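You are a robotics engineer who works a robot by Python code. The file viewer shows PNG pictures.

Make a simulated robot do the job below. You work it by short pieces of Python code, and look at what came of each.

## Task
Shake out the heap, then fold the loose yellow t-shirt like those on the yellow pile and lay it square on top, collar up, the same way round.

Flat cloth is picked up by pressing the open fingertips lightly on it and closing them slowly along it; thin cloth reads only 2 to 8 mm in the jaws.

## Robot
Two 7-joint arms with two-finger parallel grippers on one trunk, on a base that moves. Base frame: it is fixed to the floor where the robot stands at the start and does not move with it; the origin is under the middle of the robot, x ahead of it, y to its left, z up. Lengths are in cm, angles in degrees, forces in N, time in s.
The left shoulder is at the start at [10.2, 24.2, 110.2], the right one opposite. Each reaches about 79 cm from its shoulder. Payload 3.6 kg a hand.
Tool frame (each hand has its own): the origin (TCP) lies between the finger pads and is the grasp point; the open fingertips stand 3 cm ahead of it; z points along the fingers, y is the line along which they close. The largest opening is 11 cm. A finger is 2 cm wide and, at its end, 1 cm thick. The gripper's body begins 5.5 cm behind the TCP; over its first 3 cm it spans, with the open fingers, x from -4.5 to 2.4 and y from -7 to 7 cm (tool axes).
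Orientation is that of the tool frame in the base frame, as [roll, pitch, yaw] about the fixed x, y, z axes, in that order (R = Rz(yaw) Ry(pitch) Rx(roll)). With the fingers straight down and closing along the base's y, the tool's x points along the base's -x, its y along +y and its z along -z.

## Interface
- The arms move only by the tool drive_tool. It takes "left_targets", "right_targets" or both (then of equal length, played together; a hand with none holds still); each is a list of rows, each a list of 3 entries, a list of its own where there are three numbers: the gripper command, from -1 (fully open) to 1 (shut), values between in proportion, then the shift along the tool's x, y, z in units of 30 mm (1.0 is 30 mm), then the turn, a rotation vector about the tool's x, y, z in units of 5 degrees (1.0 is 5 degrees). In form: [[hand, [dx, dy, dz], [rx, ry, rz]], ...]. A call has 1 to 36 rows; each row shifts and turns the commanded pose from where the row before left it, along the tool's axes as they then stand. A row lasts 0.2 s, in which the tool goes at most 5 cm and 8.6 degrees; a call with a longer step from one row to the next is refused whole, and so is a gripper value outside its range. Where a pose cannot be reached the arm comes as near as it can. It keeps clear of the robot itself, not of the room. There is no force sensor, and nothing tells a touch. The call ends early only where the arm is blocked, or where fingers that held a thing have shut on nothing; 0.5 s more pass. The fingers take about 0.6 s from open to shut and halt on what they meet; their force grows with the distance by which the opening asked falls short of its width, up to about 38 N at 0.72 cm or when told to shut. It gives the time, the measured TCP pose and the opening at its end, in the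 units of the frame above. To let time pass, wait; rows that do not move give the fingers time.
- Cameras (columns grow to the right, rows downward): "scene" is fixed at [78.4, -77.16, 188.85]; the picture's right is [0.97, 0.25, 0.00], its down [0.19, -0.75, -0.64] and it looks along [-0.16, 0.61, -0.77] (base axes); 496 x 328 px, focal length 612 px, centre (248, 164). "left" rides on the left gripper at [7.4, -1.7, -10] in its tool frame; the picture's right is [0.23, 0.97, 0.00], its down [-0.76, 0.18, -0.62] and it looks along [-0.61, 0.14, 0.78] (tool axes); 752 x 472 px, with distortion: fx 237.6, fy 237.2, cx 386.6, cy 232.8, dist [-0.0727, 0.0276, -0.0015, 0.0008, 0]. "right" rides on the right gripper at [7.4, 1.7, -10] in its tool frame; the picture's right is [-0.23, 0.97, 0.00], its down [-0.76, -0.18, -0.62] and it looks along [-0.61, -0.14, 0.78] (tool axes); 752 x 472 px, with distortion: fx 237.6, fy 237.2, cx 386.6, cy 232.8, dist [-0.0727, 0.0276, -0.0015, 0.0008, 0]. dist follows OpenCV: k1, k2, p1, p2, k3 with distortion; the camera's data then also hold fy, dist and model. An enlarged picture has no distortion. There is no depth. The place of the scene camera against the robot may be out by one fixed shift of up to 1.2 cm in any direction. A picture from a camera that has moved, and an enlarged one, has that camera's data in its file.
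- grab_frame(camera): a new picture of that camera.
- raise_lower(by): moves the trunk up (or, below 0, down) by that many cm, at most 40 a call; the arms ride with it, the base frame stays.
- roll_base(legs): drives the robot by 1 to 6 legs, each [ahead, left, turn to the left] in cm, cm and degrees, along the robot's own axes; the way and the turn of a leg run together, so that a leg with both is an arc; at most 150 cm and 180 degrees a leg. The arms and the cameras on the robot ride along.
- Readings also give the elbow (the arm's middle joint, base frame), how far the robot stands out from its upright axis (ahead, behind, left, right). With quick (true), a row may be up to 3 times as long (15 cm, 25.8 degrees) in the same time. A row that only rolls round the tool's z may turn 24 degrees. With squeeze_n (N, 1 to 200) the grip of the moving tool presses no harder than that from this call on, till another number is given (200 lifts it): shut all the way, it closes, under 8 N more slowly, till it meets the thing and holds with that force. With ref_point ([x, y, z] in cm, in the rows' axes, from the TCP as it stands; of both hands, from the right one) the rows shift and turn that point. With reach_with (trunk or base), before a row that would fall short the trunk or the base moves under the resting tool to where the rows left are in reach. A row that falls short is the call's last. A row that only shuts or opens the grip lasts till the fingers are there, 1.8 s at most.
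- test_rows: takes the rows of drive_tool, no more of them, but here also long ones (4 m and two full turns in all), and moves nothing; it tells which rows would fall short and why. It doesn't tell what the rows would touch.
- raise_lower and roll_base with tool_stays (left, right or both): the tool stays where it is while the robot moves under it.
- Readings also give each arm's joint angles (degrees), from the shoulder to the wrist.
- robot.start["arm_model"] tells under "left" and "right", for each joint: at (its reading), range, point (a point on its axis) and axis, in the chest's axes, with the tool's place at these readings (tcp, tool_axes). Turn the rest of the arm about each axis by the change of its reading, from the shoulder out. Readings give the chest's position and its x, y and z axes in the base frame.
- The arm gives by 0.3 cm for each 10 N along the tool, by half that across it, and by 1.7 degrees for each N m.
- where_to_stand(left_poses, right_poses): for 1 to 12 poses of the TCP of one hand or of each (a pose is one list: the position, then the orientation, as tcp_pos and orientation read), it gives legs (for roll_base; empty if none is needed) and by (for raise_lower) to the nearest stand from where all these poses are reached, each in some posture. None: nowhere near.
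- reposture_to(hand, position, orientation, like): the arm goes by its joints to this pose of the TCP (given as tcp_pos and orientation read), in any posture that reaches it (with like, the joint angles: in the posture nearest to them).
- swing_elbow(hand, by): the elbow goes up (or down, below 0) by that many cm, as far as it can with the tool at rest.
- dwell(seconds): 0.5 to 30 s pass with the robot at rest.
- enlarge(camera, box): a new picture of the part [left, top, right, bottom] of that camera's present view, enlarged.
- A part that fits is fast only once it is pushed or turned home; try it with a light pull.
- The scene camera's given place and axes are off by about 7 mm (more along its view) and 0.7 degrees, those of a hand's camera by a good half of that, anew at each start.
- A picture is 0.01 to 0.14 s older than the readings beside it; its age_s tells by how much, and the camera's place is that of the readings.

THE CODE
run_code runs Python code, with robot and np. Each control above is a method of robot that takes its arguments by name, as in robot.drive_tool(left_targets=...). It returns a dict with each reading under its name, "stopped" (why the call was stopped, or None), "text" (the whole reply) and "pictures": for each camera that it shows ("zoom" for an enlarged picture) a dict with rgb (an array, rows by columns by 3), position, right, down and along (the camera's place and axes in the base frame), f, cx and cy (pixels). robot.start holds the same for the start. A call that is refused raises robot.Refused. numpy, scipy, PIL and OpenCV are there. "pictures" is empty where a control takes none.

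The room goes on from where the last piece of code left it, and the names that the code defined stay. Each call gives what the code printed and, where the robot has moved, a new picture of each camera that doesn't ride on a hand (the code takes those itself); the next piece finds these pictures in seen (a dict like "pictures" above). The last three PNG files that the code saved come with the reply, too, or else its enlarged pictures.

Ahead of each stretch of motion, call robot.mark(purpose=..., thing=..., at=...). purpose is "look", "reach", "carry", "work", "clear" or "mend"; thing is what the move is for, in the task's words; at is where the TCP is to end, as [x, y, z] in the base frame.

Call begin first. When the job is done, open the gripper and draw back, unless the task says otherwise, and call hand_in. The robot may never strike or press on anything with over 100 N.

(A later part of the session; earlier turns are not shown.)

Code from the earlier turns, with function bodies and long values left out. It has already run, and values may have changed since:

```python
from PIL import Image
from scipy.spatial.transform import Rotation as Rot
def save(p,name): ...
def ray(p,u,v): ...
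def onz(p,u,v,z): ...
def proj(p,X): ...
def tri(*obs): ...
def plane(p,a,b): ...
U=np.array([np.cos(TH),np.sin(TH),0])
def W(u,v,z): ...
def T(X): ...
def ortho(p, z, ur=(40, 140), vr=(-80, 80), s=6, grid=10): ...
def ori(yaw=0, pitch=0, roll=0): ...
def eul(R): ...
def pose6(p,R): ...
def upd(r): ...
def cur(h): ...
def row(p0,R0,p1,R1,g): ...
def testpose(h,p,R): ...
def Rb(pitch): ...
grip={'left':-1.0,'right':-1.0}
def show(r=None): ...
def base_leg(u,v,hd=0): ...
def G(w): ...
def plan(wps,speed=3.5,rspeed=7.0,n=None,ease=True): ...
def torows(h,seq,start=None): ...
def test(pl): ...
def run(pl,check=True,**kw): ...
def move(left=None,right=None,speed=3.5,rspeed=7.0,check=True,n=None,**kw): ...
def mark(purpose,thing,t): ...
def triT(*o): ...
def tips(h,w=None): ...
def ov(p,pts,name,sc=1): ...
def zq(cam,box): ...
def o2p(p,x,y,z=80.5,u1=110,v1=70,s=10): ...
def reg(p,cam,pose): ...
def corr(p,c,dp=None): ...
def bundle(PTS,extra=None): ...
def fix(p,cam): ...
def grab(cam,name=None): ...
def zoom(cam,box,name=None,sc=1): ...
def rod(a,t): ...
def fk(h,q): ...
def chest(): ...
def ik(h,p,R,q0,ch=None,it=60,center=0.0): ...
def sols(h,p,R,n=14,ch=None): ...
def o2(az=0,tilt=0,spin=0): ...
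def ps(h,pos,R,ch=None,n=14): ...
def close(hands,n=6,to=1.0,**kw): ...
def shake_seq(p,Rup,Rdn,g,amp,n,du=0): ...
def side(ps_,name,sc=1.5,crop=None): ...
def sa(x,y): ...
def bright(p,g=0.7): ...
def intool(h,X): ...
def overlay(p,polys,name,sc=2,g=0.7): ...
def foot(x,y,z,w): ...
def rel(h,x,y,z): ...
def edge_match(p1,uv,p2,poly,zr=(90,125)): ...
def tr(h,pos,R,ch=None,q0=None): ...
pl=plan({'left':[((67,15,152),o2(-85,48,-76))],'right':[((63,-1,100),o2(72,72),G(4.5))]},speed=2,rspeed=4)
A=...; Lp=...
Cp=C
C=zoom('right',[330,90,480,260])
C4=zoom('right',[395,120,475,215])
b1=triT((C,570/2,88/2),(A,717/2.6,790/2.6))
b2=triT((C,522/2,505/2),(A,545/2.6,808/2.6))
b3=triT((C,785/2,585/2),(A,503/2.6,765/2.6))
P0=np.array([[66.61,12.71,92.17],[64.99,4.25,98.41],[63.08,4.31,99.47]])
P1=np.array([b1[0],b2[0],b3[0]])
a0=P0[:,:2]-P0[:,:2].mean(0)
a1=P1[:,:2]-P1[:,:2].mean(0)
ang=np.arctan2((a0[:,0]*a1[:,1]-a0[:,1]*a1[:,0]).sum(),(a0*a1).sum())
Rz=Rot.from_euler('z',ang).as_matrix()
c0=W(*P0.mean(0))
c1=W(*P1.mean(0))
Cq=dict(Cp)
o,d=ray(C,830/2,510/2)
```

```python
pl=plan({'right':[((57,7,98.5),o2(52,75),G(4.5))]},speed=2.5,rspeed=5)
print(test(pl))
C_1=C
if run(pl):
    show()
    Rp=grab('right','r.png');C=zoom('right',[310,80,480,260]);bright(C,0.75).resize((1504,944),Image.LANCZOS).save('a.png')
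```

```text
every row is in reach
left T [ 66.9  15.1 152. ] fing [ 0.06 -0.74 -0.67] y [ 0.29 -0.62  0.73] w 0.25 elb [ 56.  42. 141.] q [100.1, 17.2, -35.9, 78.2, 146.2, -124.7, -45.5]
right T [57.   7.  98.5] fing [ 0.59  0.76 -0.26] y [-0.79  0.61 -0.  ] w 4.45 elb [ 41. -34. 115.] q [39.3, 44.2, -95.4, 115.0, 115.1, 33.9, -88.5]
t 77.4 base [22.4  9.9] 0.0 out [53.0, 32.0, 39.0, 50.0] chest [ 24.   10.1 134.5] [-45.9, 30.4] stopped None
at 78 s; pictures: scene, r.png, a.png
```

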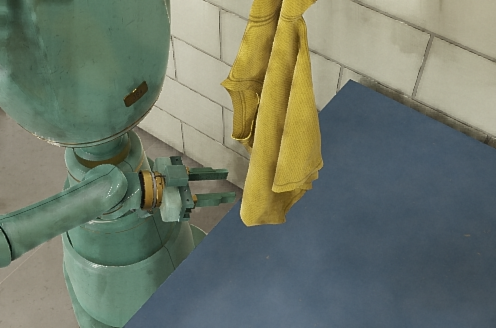

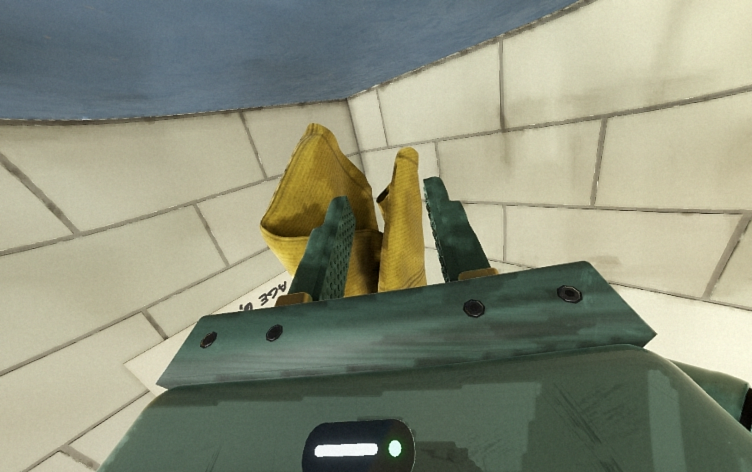

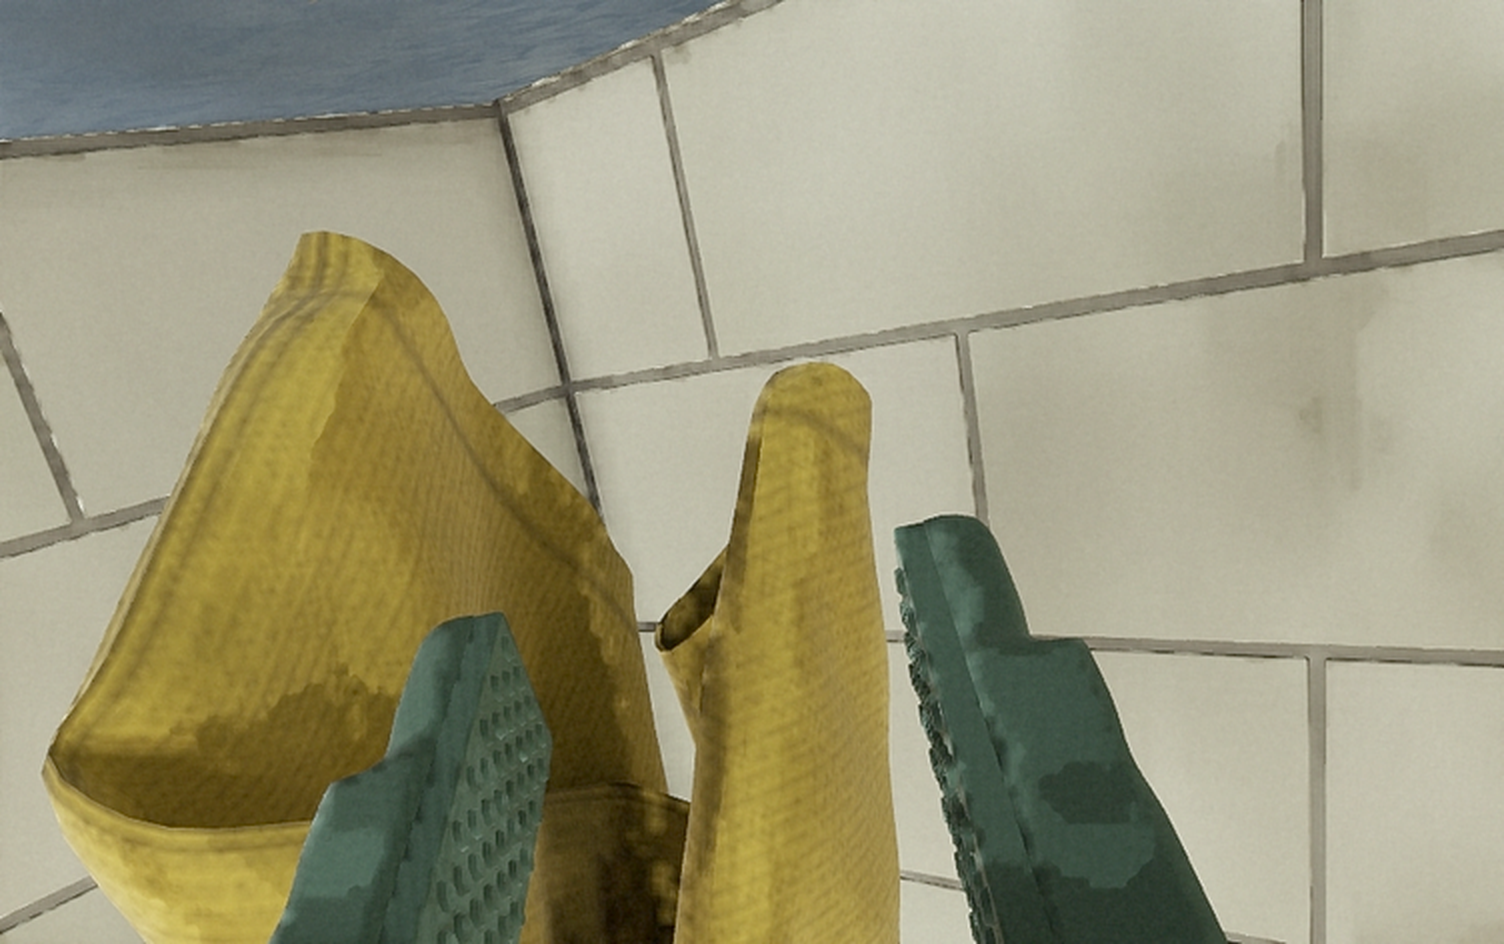

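```python
for nm,a,b in[('tip',(915,254),(805,364)),('hem line',(908,287),(785,411)),('under corner',(800,495),(658,638)),('hem corner',(570,88),(322,233)),('fold',(522,505),(50,765)),('edge l',(880,400),(735,560))]:
    X,e=tri((C_1,a[0]/2,a[1]/2),(C,b[0]/2,b[1]/2));print(nm,T(X).round(1),e,intool('right',X))
```

```text
tip [63.8 18.6 95.9] [0.15, 0.15] [-0.99  1.74 13.54]
hem line [63.9 17.8 96.5] [0.1, 0.1] [-1.47  1.2  12.84]
under corner [ 66.2  15.4 100.1] [0.03, 0.03] [-4.85 -2.14 11.44]
hem corner [67.9 11.8 91.9] [0.14, 0.14] [ 3.56 -5.67 11.89]
fold [66.5  4.1 97.9] [0.05, 0.05] [-0.36 -9.32  3.61]
edge l [64.4 16.1 98.7] [0.07, 0.07] [-3.28 -0.25 11.24]
at 78 s; pictures: none, as the robot has not moved
```

```python
w1=rel('right',-2.1,1.25,5.5);w2=rel('right',-2.1,1.25,12.2)
mark('reach','other sleeve of the loose yellow t-shirt',w2)
move(right=[(w1,None,G(3.6)),(w2,None,None)],speed=2.0);show()
C=zoom('right',[300,90,470,270]);bright(C,0.75).resize((1128,708),Image.LANCZOS).save('a.png')
```

```text
left T [ 67.   15.1 152. ] fing [ 0.06 -0.74 -0.67] y [ 0.29 -0.62  0.73] w 0.25 elb [ 56.  42. 141.] q [100.1, 17.2, -35.9, 78.2, 146.2, -124.7, -45.5]
right T [63.5 17.5 97.3] fing [ 0.59  0.76 -0.26] y [-0.79  0.61 -0.  ] w 3.65 elb [ 46. -23. 113.] q [46.2, 22.9, -95.8, 95.1, 126.0, 33.2, -91.2]
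t 80.0 base [22.4  9.9] 0.0 out [53.0, 32.0, 39.0, 40.0] chest [ 24.   10.1 134.5] [-45.9, 30.4] stopped None
at 80 s; pictures: scene, a.png
```

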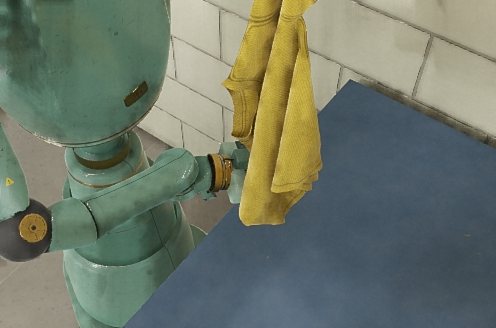

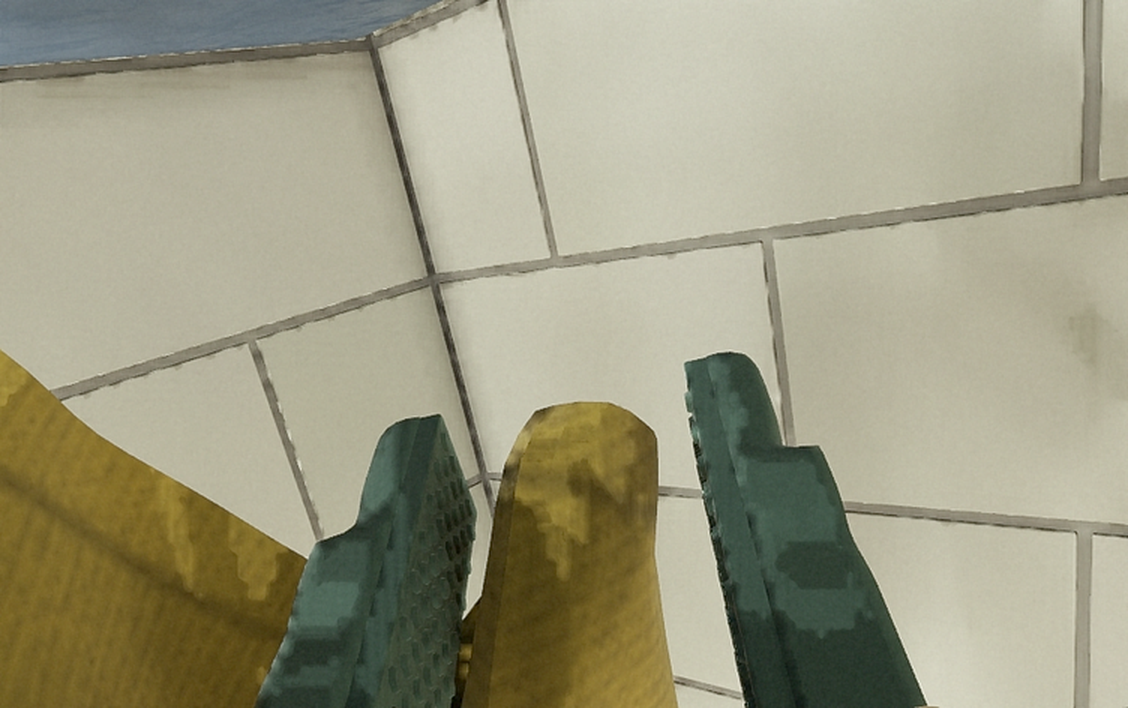

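```python
X,e=tri((C_1,915/2,254/2),(C,585/1.5,403/1.5));print(T(X),e,intool('right',X))
xt=intool('right',X)
dx=float(np.clip(xt[0]-1.8,-0.8,0));dz=float(np.clip(xt[2]-1.0,0,0.8));print(dx,dz)
r=upd(robot.drive_tool(right_targets=[[G(3.0),[dx/3,0,dz/3],[0,0,0]],[G(1.5),[0,0,0.02],[0,0,0]],[1.0,[0,0,0.02],[0,0,0]],[1.0,[0,0,0],[0,0,0]]]));grip['right']=1.0;show()
C=zoom('right',[300,90,470,270]);bright(C,0.75).resize((1128,708),Image.LANCZOS).save('a.png')
```

```text
[63.92001952 18.9345083  95.82      ] [0.2, 0.2] [1.07 0.55 1.7 ]
-0.73 0.7
left T [ 66.9  15.1 152. ] fing [ 0.06 -0.74 -0.67] y [ 0.29 -0.62  0.73] w 0.25 elb [ 56.  42. 141.] q [100.1, 17.2, -35.9, 78.2, 146.2, -124.7, -45.5]
right T [64.1 18.3 97.9] fing [ 0.59  0.76 -0.26] y [-0.79  0.61 -0.  ] w 0.25 elb [ 47. -23. 113.] q [47.7, 21.6, -96.3, 94.4, 128.1, 33.6, -92.0]
t 86.9 base [22.4  9.9] 0.0 out [53.0, 32.0, 39.0, 39.0] chest [ 24.   10.1 134.5] [-45.9, 30.4] stopped None
at 87 s; pictures: scene, a.png
```

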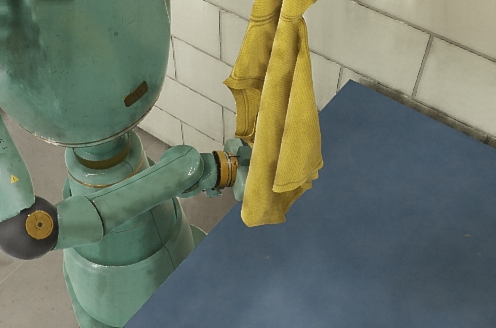

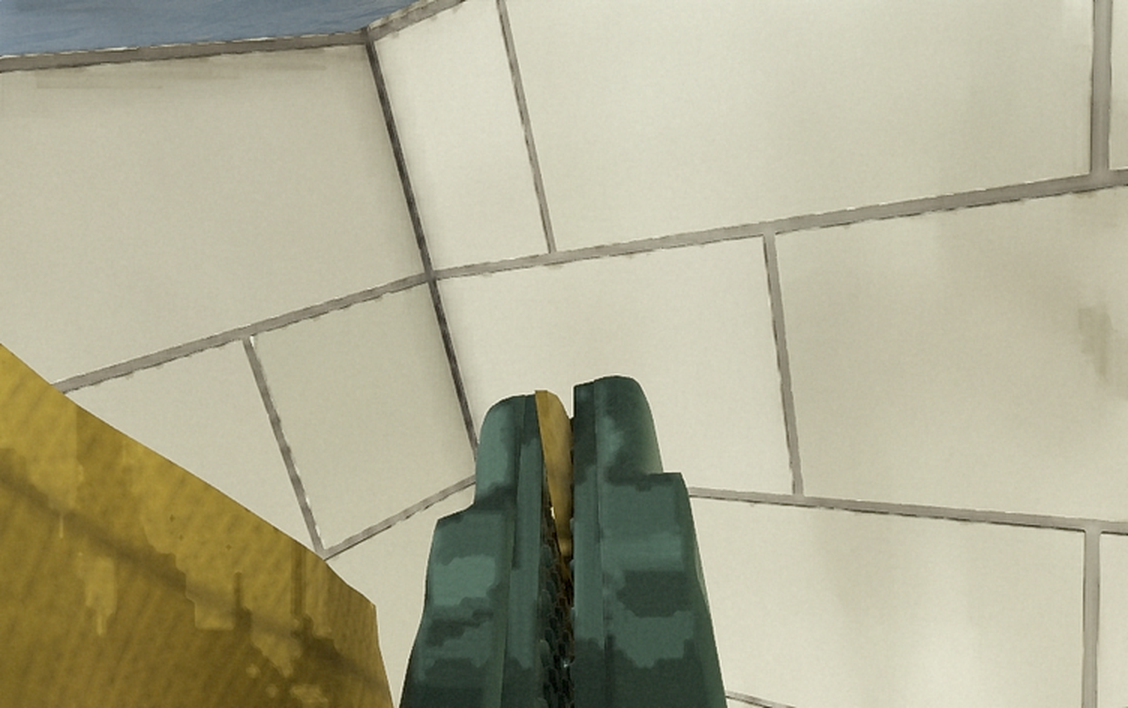

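```python
mark('work','shake out the loose yellow t-shirt',(66,46,138))
r=upd(robot.roll_base(legs=[base_leg(20,4,-6)]));show()
print(np.linalg.norm(cur('left')[0]-cur('right')[0]))
def tipd(pl): return [round(float(np.linalg.norm((a[0]+2*a[1][:,2])-(b[0]+2*b[1][:,2]))),1) for a,b in zip(pl['left'],pl['right'])]
pl=plan({'left':[((74,18,148),o2(-85,42,-40)),((72,36,141),ori(-90,5,-30)),((66,48,138),ori(-90,15,-22))],
         'right':[((56,3,107),o2(55,60)),((57,-3,124),o2(70,40)),((66,-4,138),ori(90,15,22))]},speed=3.2,rspeed=6)
print(test(pl),tipd(pl))
```

```text
left T [ 64.7   4.4 152. ] fing [-0.01 -0.75 -0.67] y [ 0.22 -0.65  0.72] w 0.25 elb [ 56.  33. 141.] q [100.1, 17.1, -36.0, 78.2, 146.1, -124.6, -45.4]
right T [62.3  7.9 97.9] fing [ 0.67  0.7  -0.26] y [-0.72  0.69 -0.  ] w 0.25 elb [ 41. -31. 113.] q [47.7, 21.7, -96.3, 94.4, 128.1, 33.5, -91.9]
t 88.5 base [19.9  4.4] -5.7 out [53.0, 30.0, 39.0, 39.0] chest [ 21.5   4.1 134.5] [-45.9, 30.5] stopped None
54.29963996197396
every row is in reach [53.4, 52.7, 51.6, 50.5, 49.4, 48.2, 47.0, 45.8, 44.5, 43.1, 42.0, 41.4, 41.6, 42.4, 43.5, 44.6, 45.8, 47.1, 48.7, 49.9, 50.6]
at 89 s; pictures: scene
```

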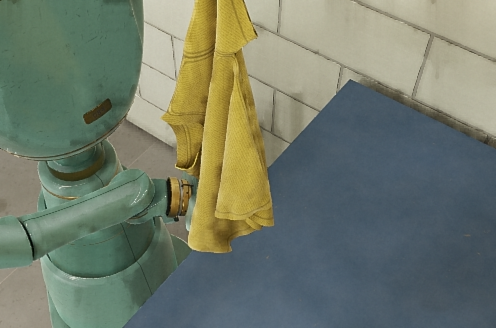

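```python
if run(pl):
    show()
    Lp=grab('left','l.png');Rp=grab('right','r.png')
```

```text
left T [ 66.1  48.2 137.9] fing [ 0.26 -0.36 -0.9 ] y [0.97 0.09 0.24] w 0.25 elb [ 38.  57. 138.] q [106.7, 77.3, -67.5, 82.9, 156.6, -133.9, -17.8]
right T [ 66.1  -3.8 138. ] fing [ 0.26  0.36 -0.9 ] y [-0.97  0.1  -0.24] w 0.25 elb [ 42. -32. 155.] q [138.0, 23.3, -114.9, 91.8, 151.6, -70.9, -15.6]
t 96.7 base [19.9  4.4] -5.7 out [51.0, 30.0, 61.0, 41.0] chest [ 21.6   4.3 134.5] [-45.9, 30.5] stopped None
at 97 s; pictures: scene, l.png, r.png
```

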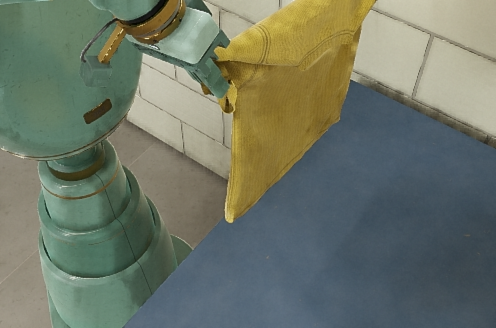

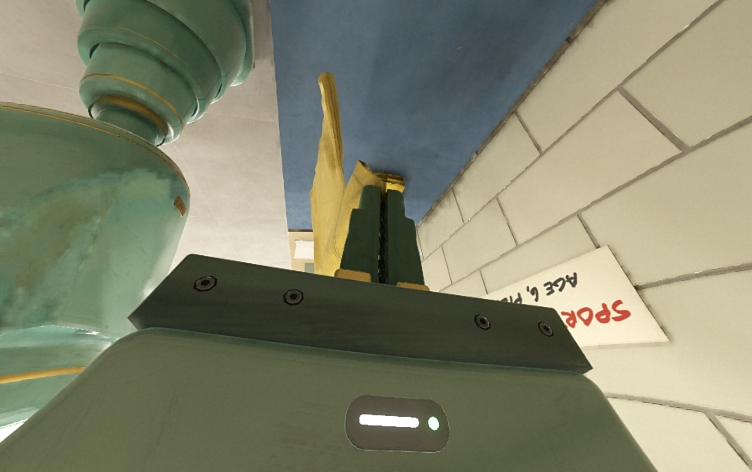

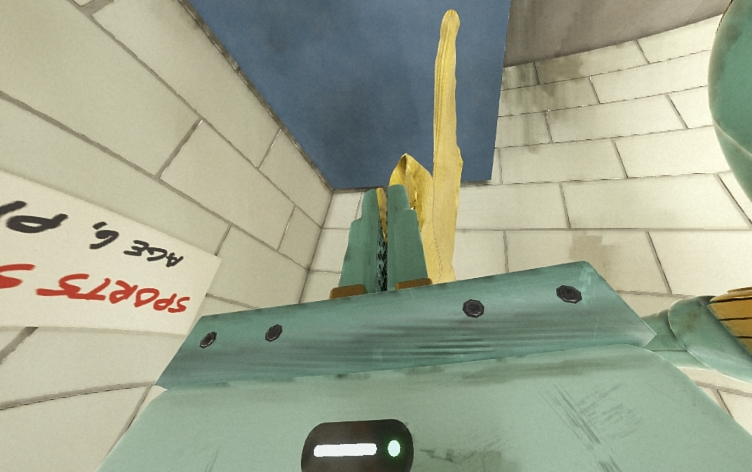

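```python
A=zoom('scene',[190,0,400,140],'a.png',2.6);B=zoom('scene',[190,90,400,230],'b.png',2.6)
C=zoom('right',[330,0,520,290],'c.png',1.8)
```

```text
at 100 s; pictures: a.png, b.png, c.png
```

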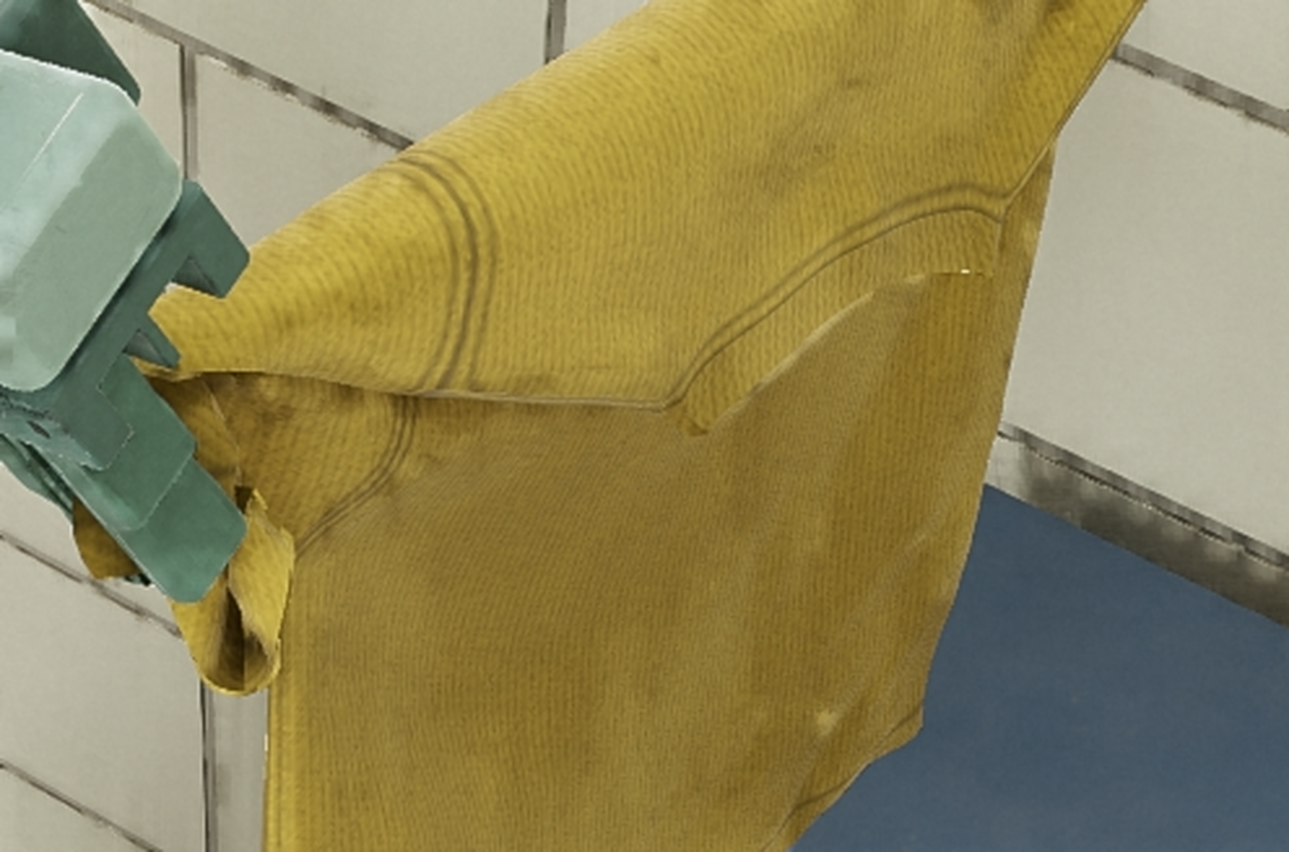

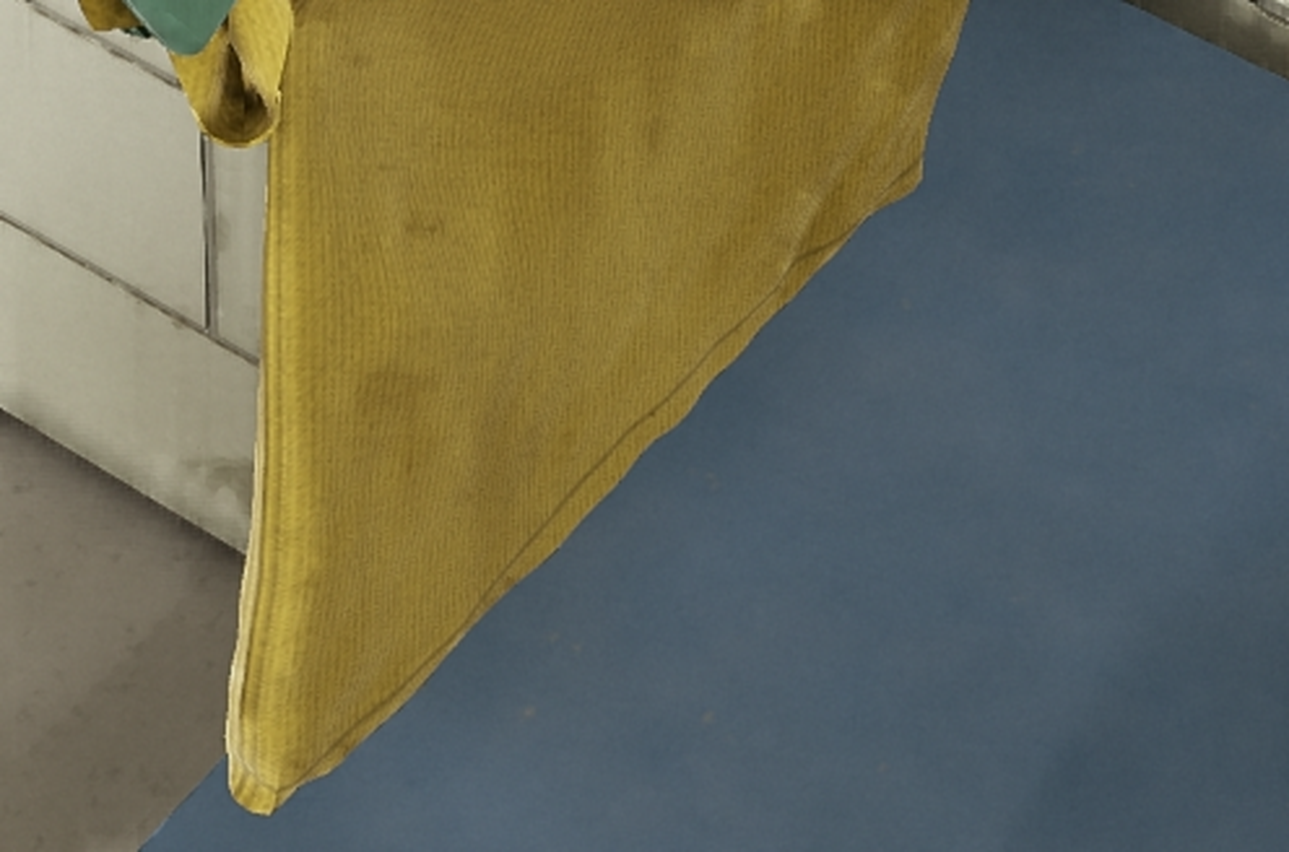

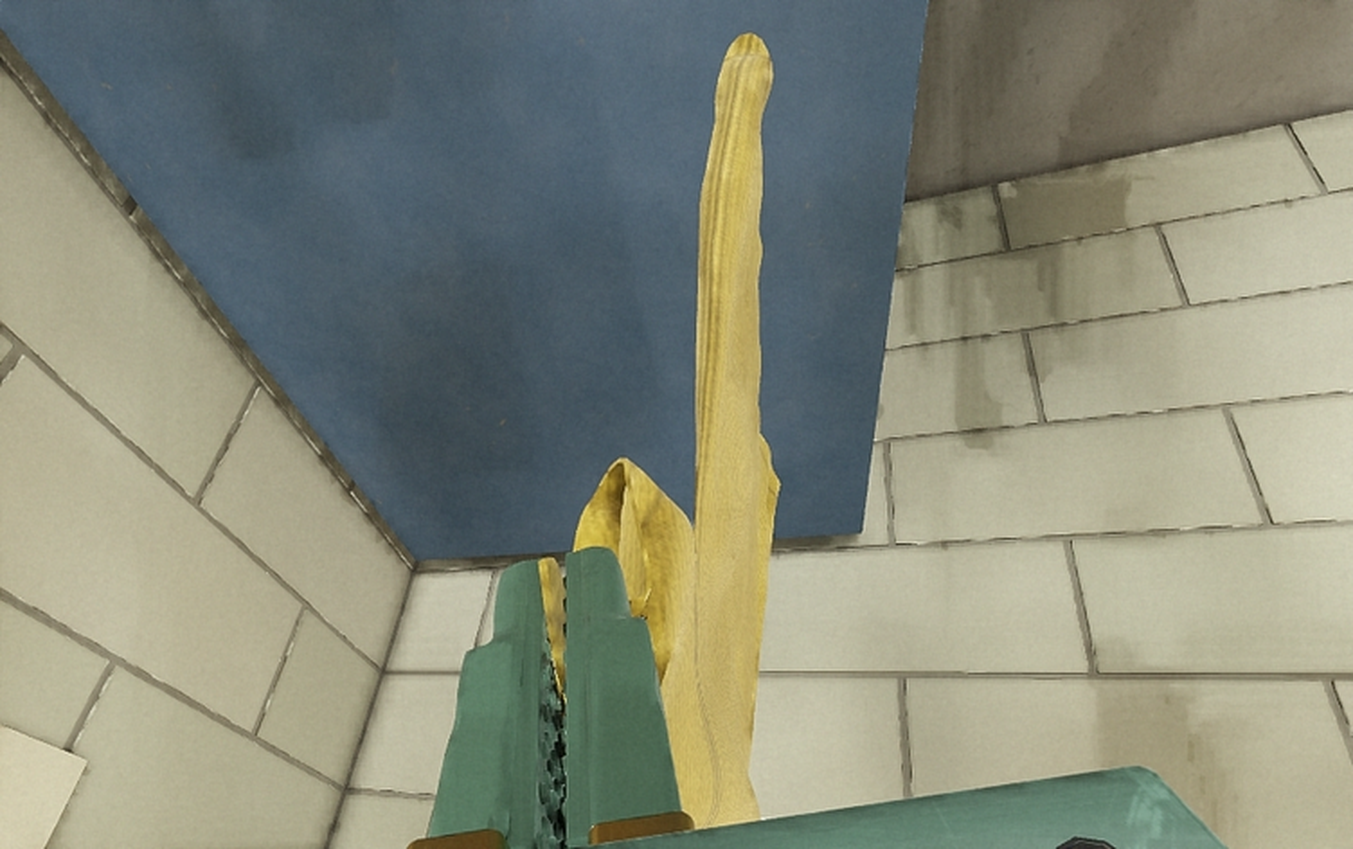

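```python
print('hem R',triT((B,255/2.6,808/2.6),(C,748/1.8,35/1.8)),'hem L',triT((B,920/2.6,183/2.6),(Lp,326,72)))
def onu(p,x,y,u):
    o,d=ray(p,x,y);return T(o+d*(u-o@U)/(d@U)).round(1)
for nm,uv in[('collar R',(700,432)),('collar L',(992,272)),('shoulder R',(425,393))]:
    print(nm,[onu(A,uv[0]/2.6,uv[1]/2.6,u) for u in(66,68,70)])
print('top',[onu(A,415/2.6,148/2.6,u) for u in(64,66)],'armpit',[onu(A,298/2.6,555/2.6,u) for u in(64,66)])
```

```text
hem R (array([64.52,  1.95, 99.22]), [0.32, 0.32]) hem L (array([66.45, 35.12, 98.17]), [0.52, 0.52])
collar R [array([ 66. ,  20. , 122.1]), array([ 68. ,  16.3, 125.9]), array([ 70. ,  12.7, 129.7])]
collar L [array([ 66. ,  36.6, 116.1]), array([ 68. ,  32. , 120.3]), array([ 70. ,  27.4, 124.4])]
shoulder R [array([ 66. ,   7.4, 132.6]), array([ 68. ,   4.4, 135.8]), array([ 70. ,   1.5, 139. ])]
top [array([ 64. ,   9.6, 136.9]), array([ 66. ,   6.7, 139.6])] armpit [array([ 64. ,   5.3, 128. ]), array([ 66. ,   2.7, 131.3])]
at 100 s; pictures: none, as the robot has not moved
```

```python
def both(wps,vc=22.5,hw=26.3,inw=22,**kw):
    return plan({'left':[((u,vc+hw,z),ori(-90,p,-inw)) for u,z,p in wps],'right':[((u,vc-hw,z),ori(90,p,inw)) for u,z,p in wps]},**kw)
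pl=both([(58,131,8),(55,123,5),(60,116,8),(72,106,18)],speed=2.2)
print(test(pl),len(pl['left']),tipd(pl)[-1])
for u,z,p in[(58,131,8),(55,123,5),(60,116,8),(72,106,18)]:
    tr('left',(u,48.8,z),ori(-90,p,-22));tr('right',(u,-3.8,z),ori(90,p,22))
```

```text
every row is in reach 22 51.2
left (58, 48.8, 131) [79, 95, -52, 101, 159, -125, -25] err 0.0 margin 5 elb [ 29.  59. 136.]
right (58, -3.8, 131) [107, 34, -80, 113, 134, -94, 16] err 0.0 margin 30 elb [ 46. -37. 142.]
left (55, 48.8, 123) [75, 104, -65, 109, 150, -104, -43] err 0.0 margin 14 elb [ 25.  59. 137.]
right (55, -3.8, 123) [100, 36, -86, 122, 123, -84, 16] err 0.0 margin 22 elb [ 46. -39. 138.]
left (60, 48.8, 116) [72, 97, -74, 103, 137, -87, -54] err 0.0 margin 27 elb [ 29.  59. 135.]
right (60, -3.8, 116) [89, 34, -88, 114, 108, -80, 9] err 0.0 margin 30 elb [ 47. -38. 133.]
left (72, 48.8, 106) [49, 75, -57, 79, 122, -70, -67] err 0.0 margin 42 elb [ 38.  57. 128.]
right (72, -3.8, 106) [74, 24, -85, 87, 88, -69, -10] err 0.0 margin 47 elb [ 48. -33. 125.]
at 100 s; pictures: scene
```

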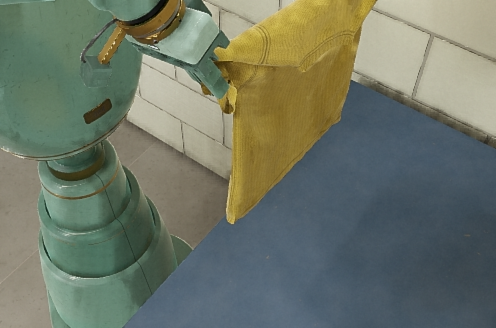

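```python
pl=both([(58,131,8),(55,123,5),(60,116,8),(72,106,18)],vc=22.3,hw=26.1,inw=16,speed=2.2)
print(tipd(pl)[-1])
mark('carry','lay the loose yellow t-shirt flat',(94,48,84))
if run(pl):
    show()
    Lp=grab('left','l.png');Rp=grab('right','r.png')
```

```text
51.2
left T [ 72.   48.3 106. ] fing [ 0.31 -0.26 -0.91] y [0.95 0.09 0.3 ] w 0.25 elb [ 39.  57. 133.] q [86.0, 76.4, -102.8, 83.7, 120.2, -58.4, -65.4]
right T [ 72.   -3.9 106. ] fing [ 0.3   0.26 -0.91] y [-0.95  0.09 -0.29] w 0.25 elb [ 51. -29. 138.] q [101.5, 15.1, -124.8, 86.4, 101.2, -42.6, -8.4]
t 104.8 base [19.9  4.4] -5.7 out [57.0, 30.0, 61.0, 37.0] chest [ 21.6   4.3 134.6] [-45.9, 30.5] stopped None
at 105 s; pictures: scene, l.png, r.png
```

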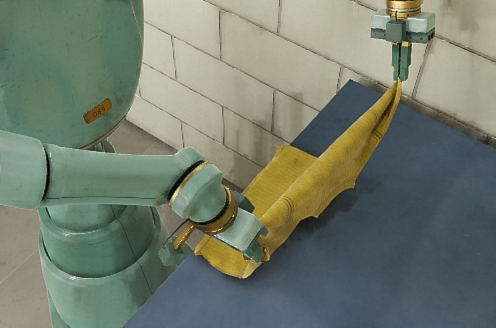

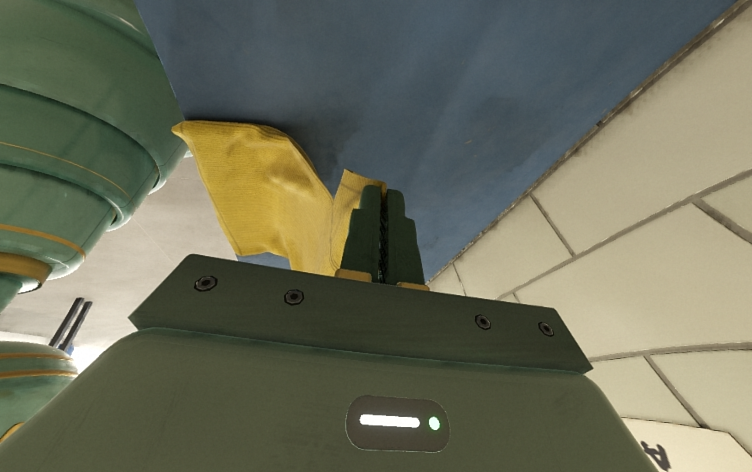

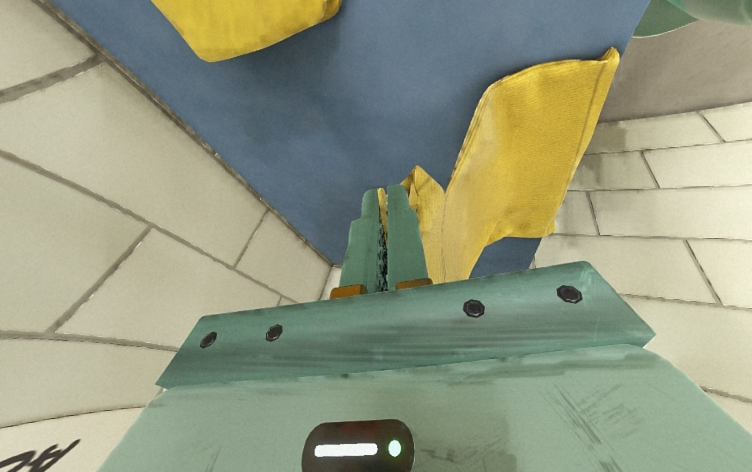

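```python
r=upd(robot.raise_lower(by=-25,tool_stays='both'));show()
if not r['stopped']:
    r=upd(robot.roll_base(legs=[[7.5,0,0]],tool_stays='both'));show()
pl=both([(82,99,22),(90,94.5,26)],vc=22.3,hw=26.1,inw=12,speed=2.2)
print(test(pl))
pl2=both([(90,94.5,26),(95,83.5,20)],vc=22.3,hw=26.1,inw=12,speed=2.2)
print(test(pl2))
```

```text
left T [ 72.   48.3 106.1] fing [ 0.31 -0.26 -0.91] y [0.95 0.09 0.3 ] w 0.25 elb [ 40.  58. 111.] q [122.2, 86.7, -82.4, 96.3, 141.3, -114.4, -30.5]
right T [ 72.   -3.8 106. ] fing [ 0.31  0.26 -0.91] y [-0.95  0.08 -0.3 ] w 0.25 elb [ 51. -33. 127.] q [142.6, 23.8, -111.5, 102.1, 132.2, -68.5, -2.5]
t 110.5 base [19.9  4.4] -5.7 out [57.0, 30.0, 62.0, 41.0] chest [ 28.6   3.6 109.6] [-20.9, 55.5] stopped None
left T [ 72.   48.4 106. ] fing [ 0.31 -0.26 -0.92] y [0.95 0.09 0.3 ] w 0.25 elb [ 41.  58. 109.] q [122.1, 99.1, -78.0, 109.0, 147.4, -119.8, -26.1]
right T [ 71.9  -3.8 106. ] fing [ 0.31  0.26 -0.91] y [-0.95  0.08 -0.3 ] w 0.25 elb [ 55. -35. 129.] q [149.1, 26.7, -110.7, 117.9, 129.6, -65.5, 9.6]
t 112.8 base [27.3  3.6] -6.0 out [49.0, 32.0, 62.0, 42.0] chest [ 36.    2.8 109.6] [-20.9, 55.4] stopped None
every row is in reach
every row is in reach
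at 113 s; pictures: scene
```

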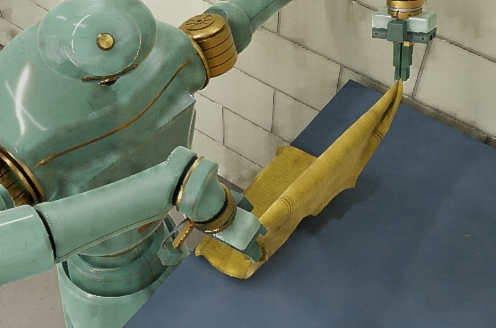

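```python
pl=both([(82,100.5,22),(91,96,26)],vc=22.3,hw=26.1,inw=12,speed=2.2)
if run(pl):
    show()
    Lp=grab('left','l.png');Rp=grab('right','r.png');A=zoom('scene',[200,110,496,328],'a.png',2.4)
```

```text
left T [91.1 48.4 95.9] fing [ 0.44 -0.19 -0.88] y [0.9  0.09 0.43] w 0.25 elb [ 54.  55. 110.] q [110.4, 75.4, -91.5, 81.1, 119.2, -79.1, -54.3]
right T [91.  -3.8 95.9] fing [ 0.44  0.19 -0.88] y [-0.9   0.09 -0.43] w 0.25 elb [ 64. -29. 119.] q [125.7, 12.7, -115.7, 81.7, 111.7, -59.5, -7.3]
t 117.4 base [27.3  3.6] -6.0 out [67.0, 32.0, 62.0, 36.0] chest [ 36.1   2.8 109.6] [-20.9, 55.4] stopped None
at 118 s; pictures: scene, l.png, r.png, a.png
```

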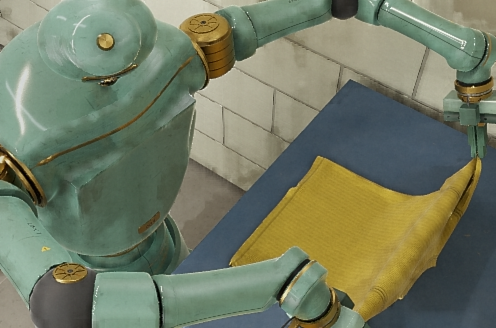

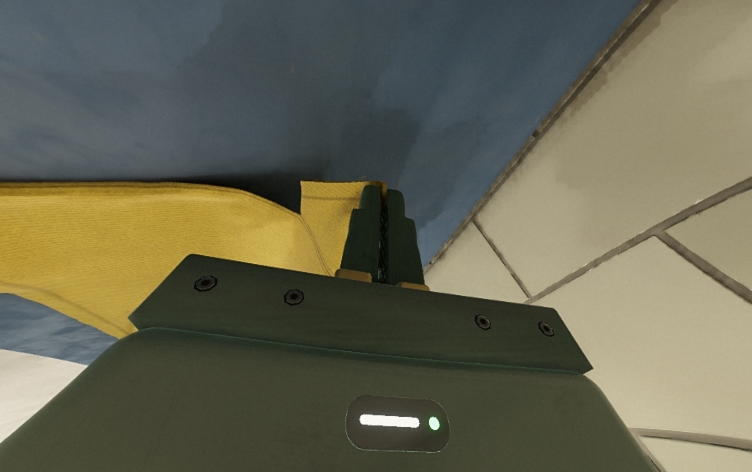

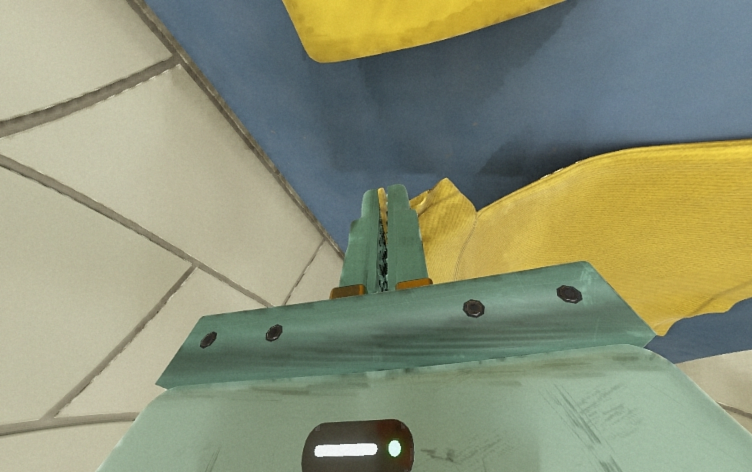

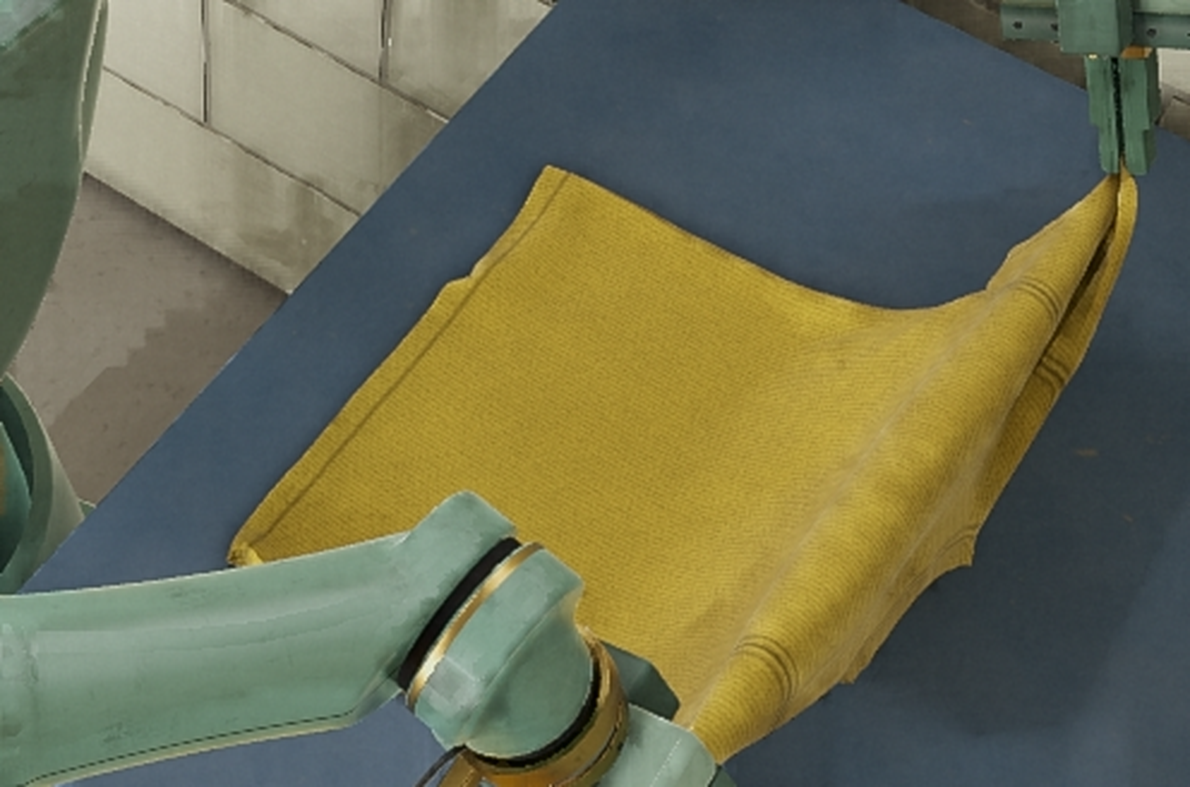

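```python
print('hem',T(onz(A,548/2.4,166/2.4,80.5)).round(1),T(onz(A,228/2.4,560/2.4,80.5)).round(1))
for nm,uv in[('collar L',(972,565)),('collar R',(850,684))]:
    print(nm,[T(onz(A,uv[0]/2.4,uv[1]/2.4,z)).round(1) for z in(80.5,82,84,86)])
B=zoom('scene',[360,190,496,328],'a.png',2.6)
```

```text
hem [62.  38.1 80.5] [62.8  3.7 80.5]
collar L [array([95.9, 27.8, 80.5]), array([96. , 26.8, 82. ]), array([96.1, 25.5, 84. ]), array([96.2, 24.1, 86. ])]
collar R [array([93.8, 17.4, 80.5]), array([93.9, 16.5, 82. ]), array([94. , 15.4, 84. ]), array([94.2, 14.3, 86. ])]
at 118 s; pictures: a.png
```

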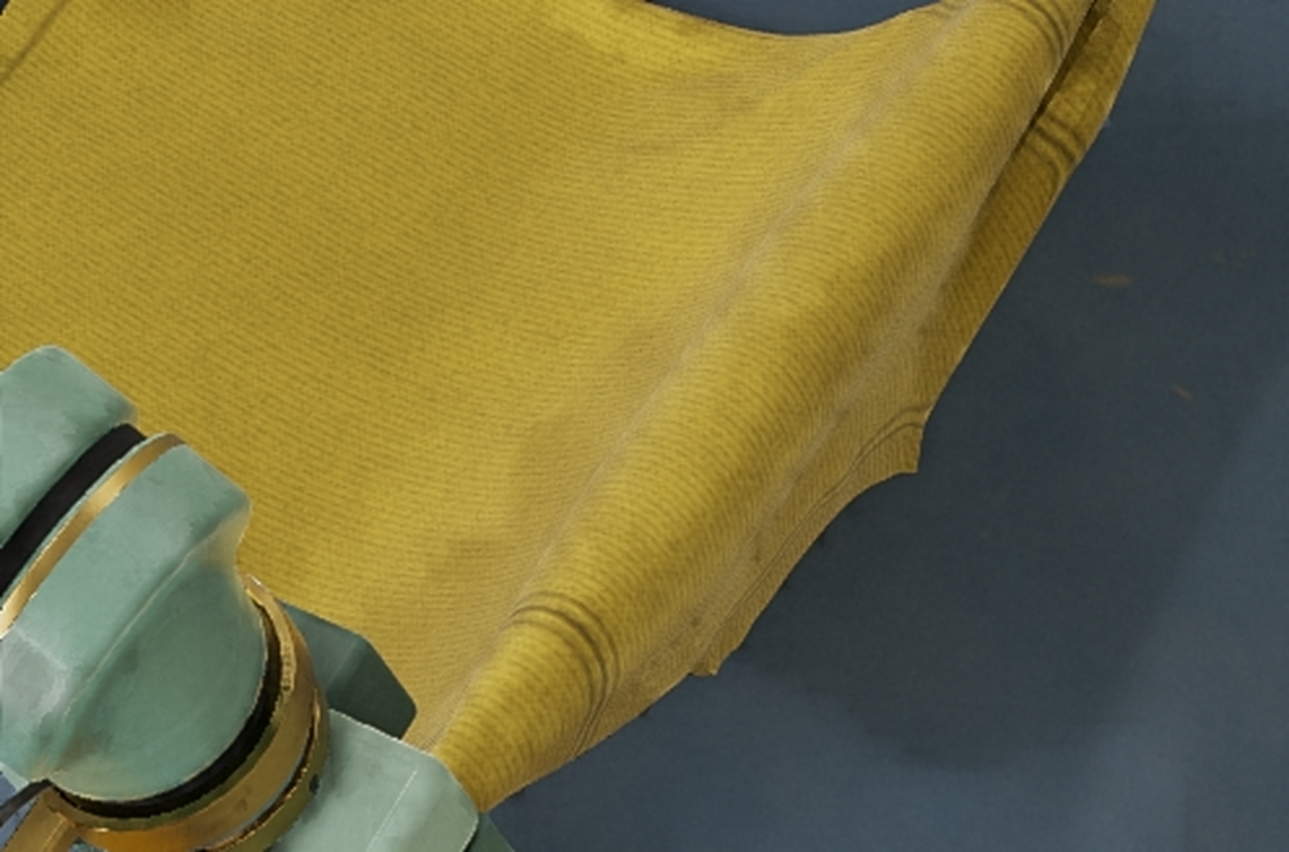

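```python
pl=both([(90.3,93.3,22),(87,89.5,16),(85.5,84.2,12)],vc=22.3,hw=26.3,inw=10,speed=1.5)
print(tipd(pl)[-1])
if run(pl):
    show()
    Lp=grab('left','l.png');Rp=grab('right','r.png');A=zoom('scene',[240,130,496,328],'a.png',2.6)
```

```text
51.9
left T [85.4 48.5 84.4] fing [ 0.21 -0.17 -0.96] y [0.98 0.04 0.21] w 0.25 elb [ 53.  55. 108.] q [98.8, 77.1, -95.5, 84.1, 119.3, -77.2, -56.5]
right T [85.5 -4.  84.2] fing [ 0.21  0.17 -0.96] y [-0.98  0.03 -0.21] w 0.25 elb [ 66. -29. 114.] q [115.3, 12.2, -119.0, 83.9, 114.1, -59.7, -9.7]
t 121.1 base [27.3  3.6] -6.0 out [63.0, 32.0, 62.0, 36.0] chest [ 36.1   2.8 109.6] [-20.9, 55.4] stopped None
at 121 s; pictures: scene, l.png, r.png, a.png
```

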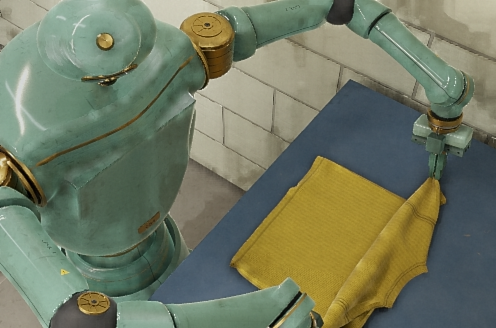

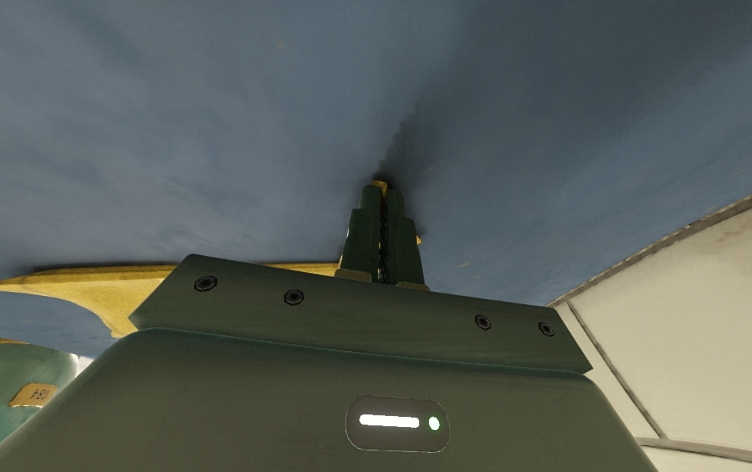

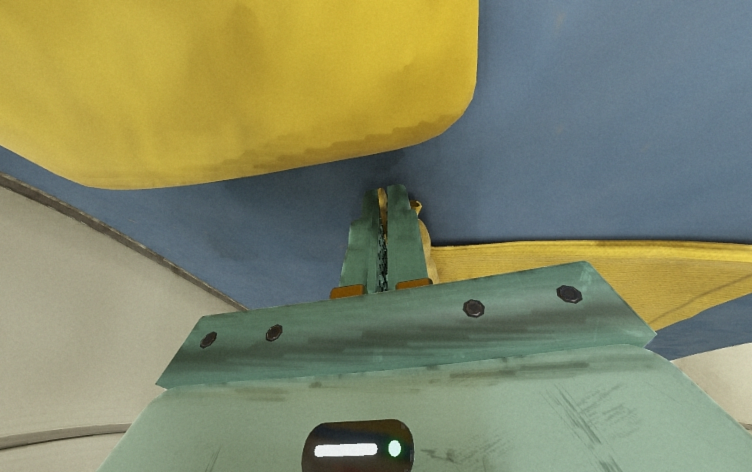

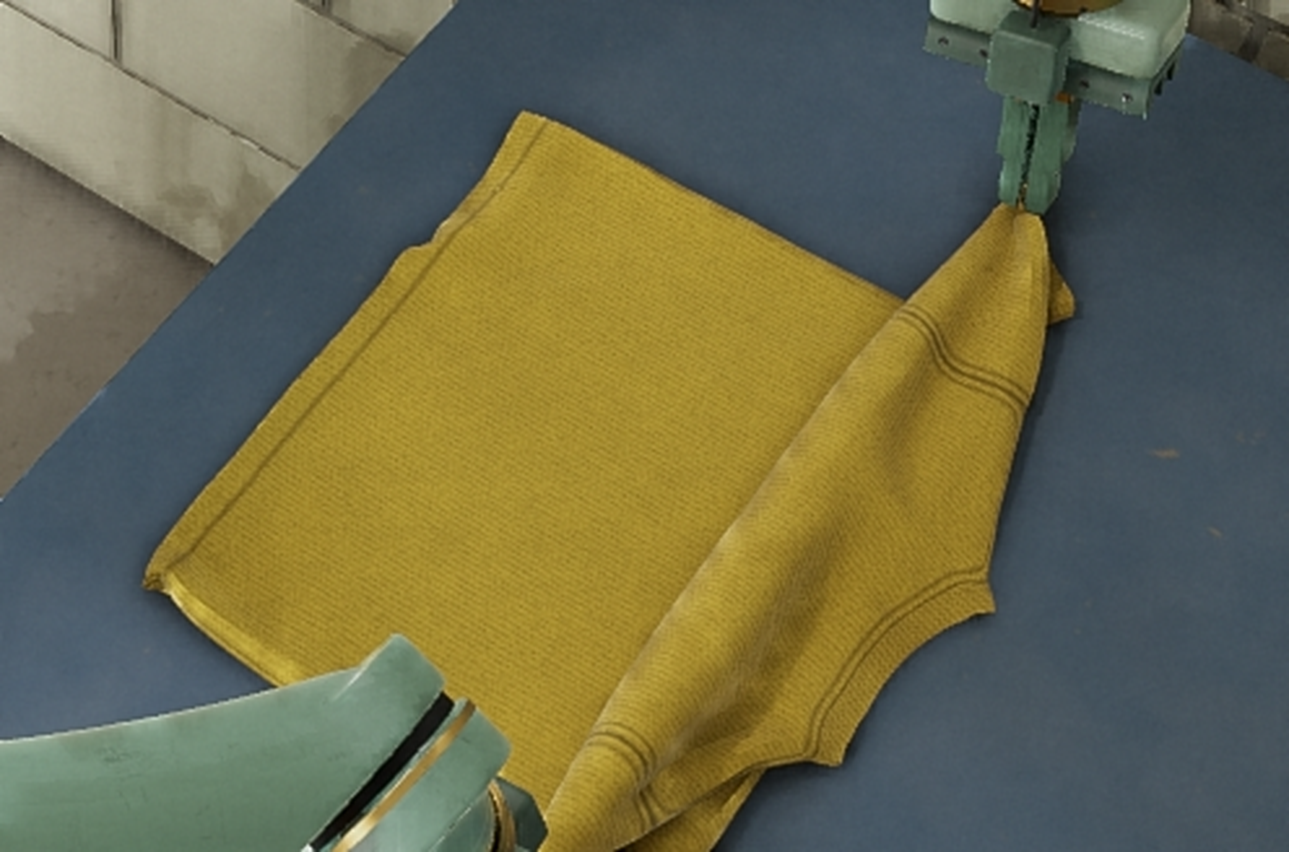

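```python
pl=both([(93,84.0,14)],vc=22.3,hw=26.4,inw=10,speed=1.3)
if run(pl):
    show()
    A=zoom('scene',[240,130,496,328],'a.png',2.6)
```

```text
left T [92.9 48.7 83.9] fing [ 0.23 -0.17 -0.96] y [0.97 0.04 0.23] w 0.25 elb [ 60.  51. 107.] q [98.7, 62.2, -96.2, 60.7, 124.5, -77.1, -65.8]
right T [93.1 -4.1 84.1] fing [ 0.24  0.17 -0.96] y [-0.97  0.05 -0.23] w 0.25 elb [ 67. -25. 110.] q [108.3, 4.6, -114.8, 58.1, 121.8, -64.5, -25.7]
t 123.2 base [27.3  3.6] -6.0 out [71.0, 32.0, 62.0, 32.0] chest [ 36.1   2.8 109.6] [-20.9, 55.4] stopped None
at 123 s; pictures: scene, a.png
```

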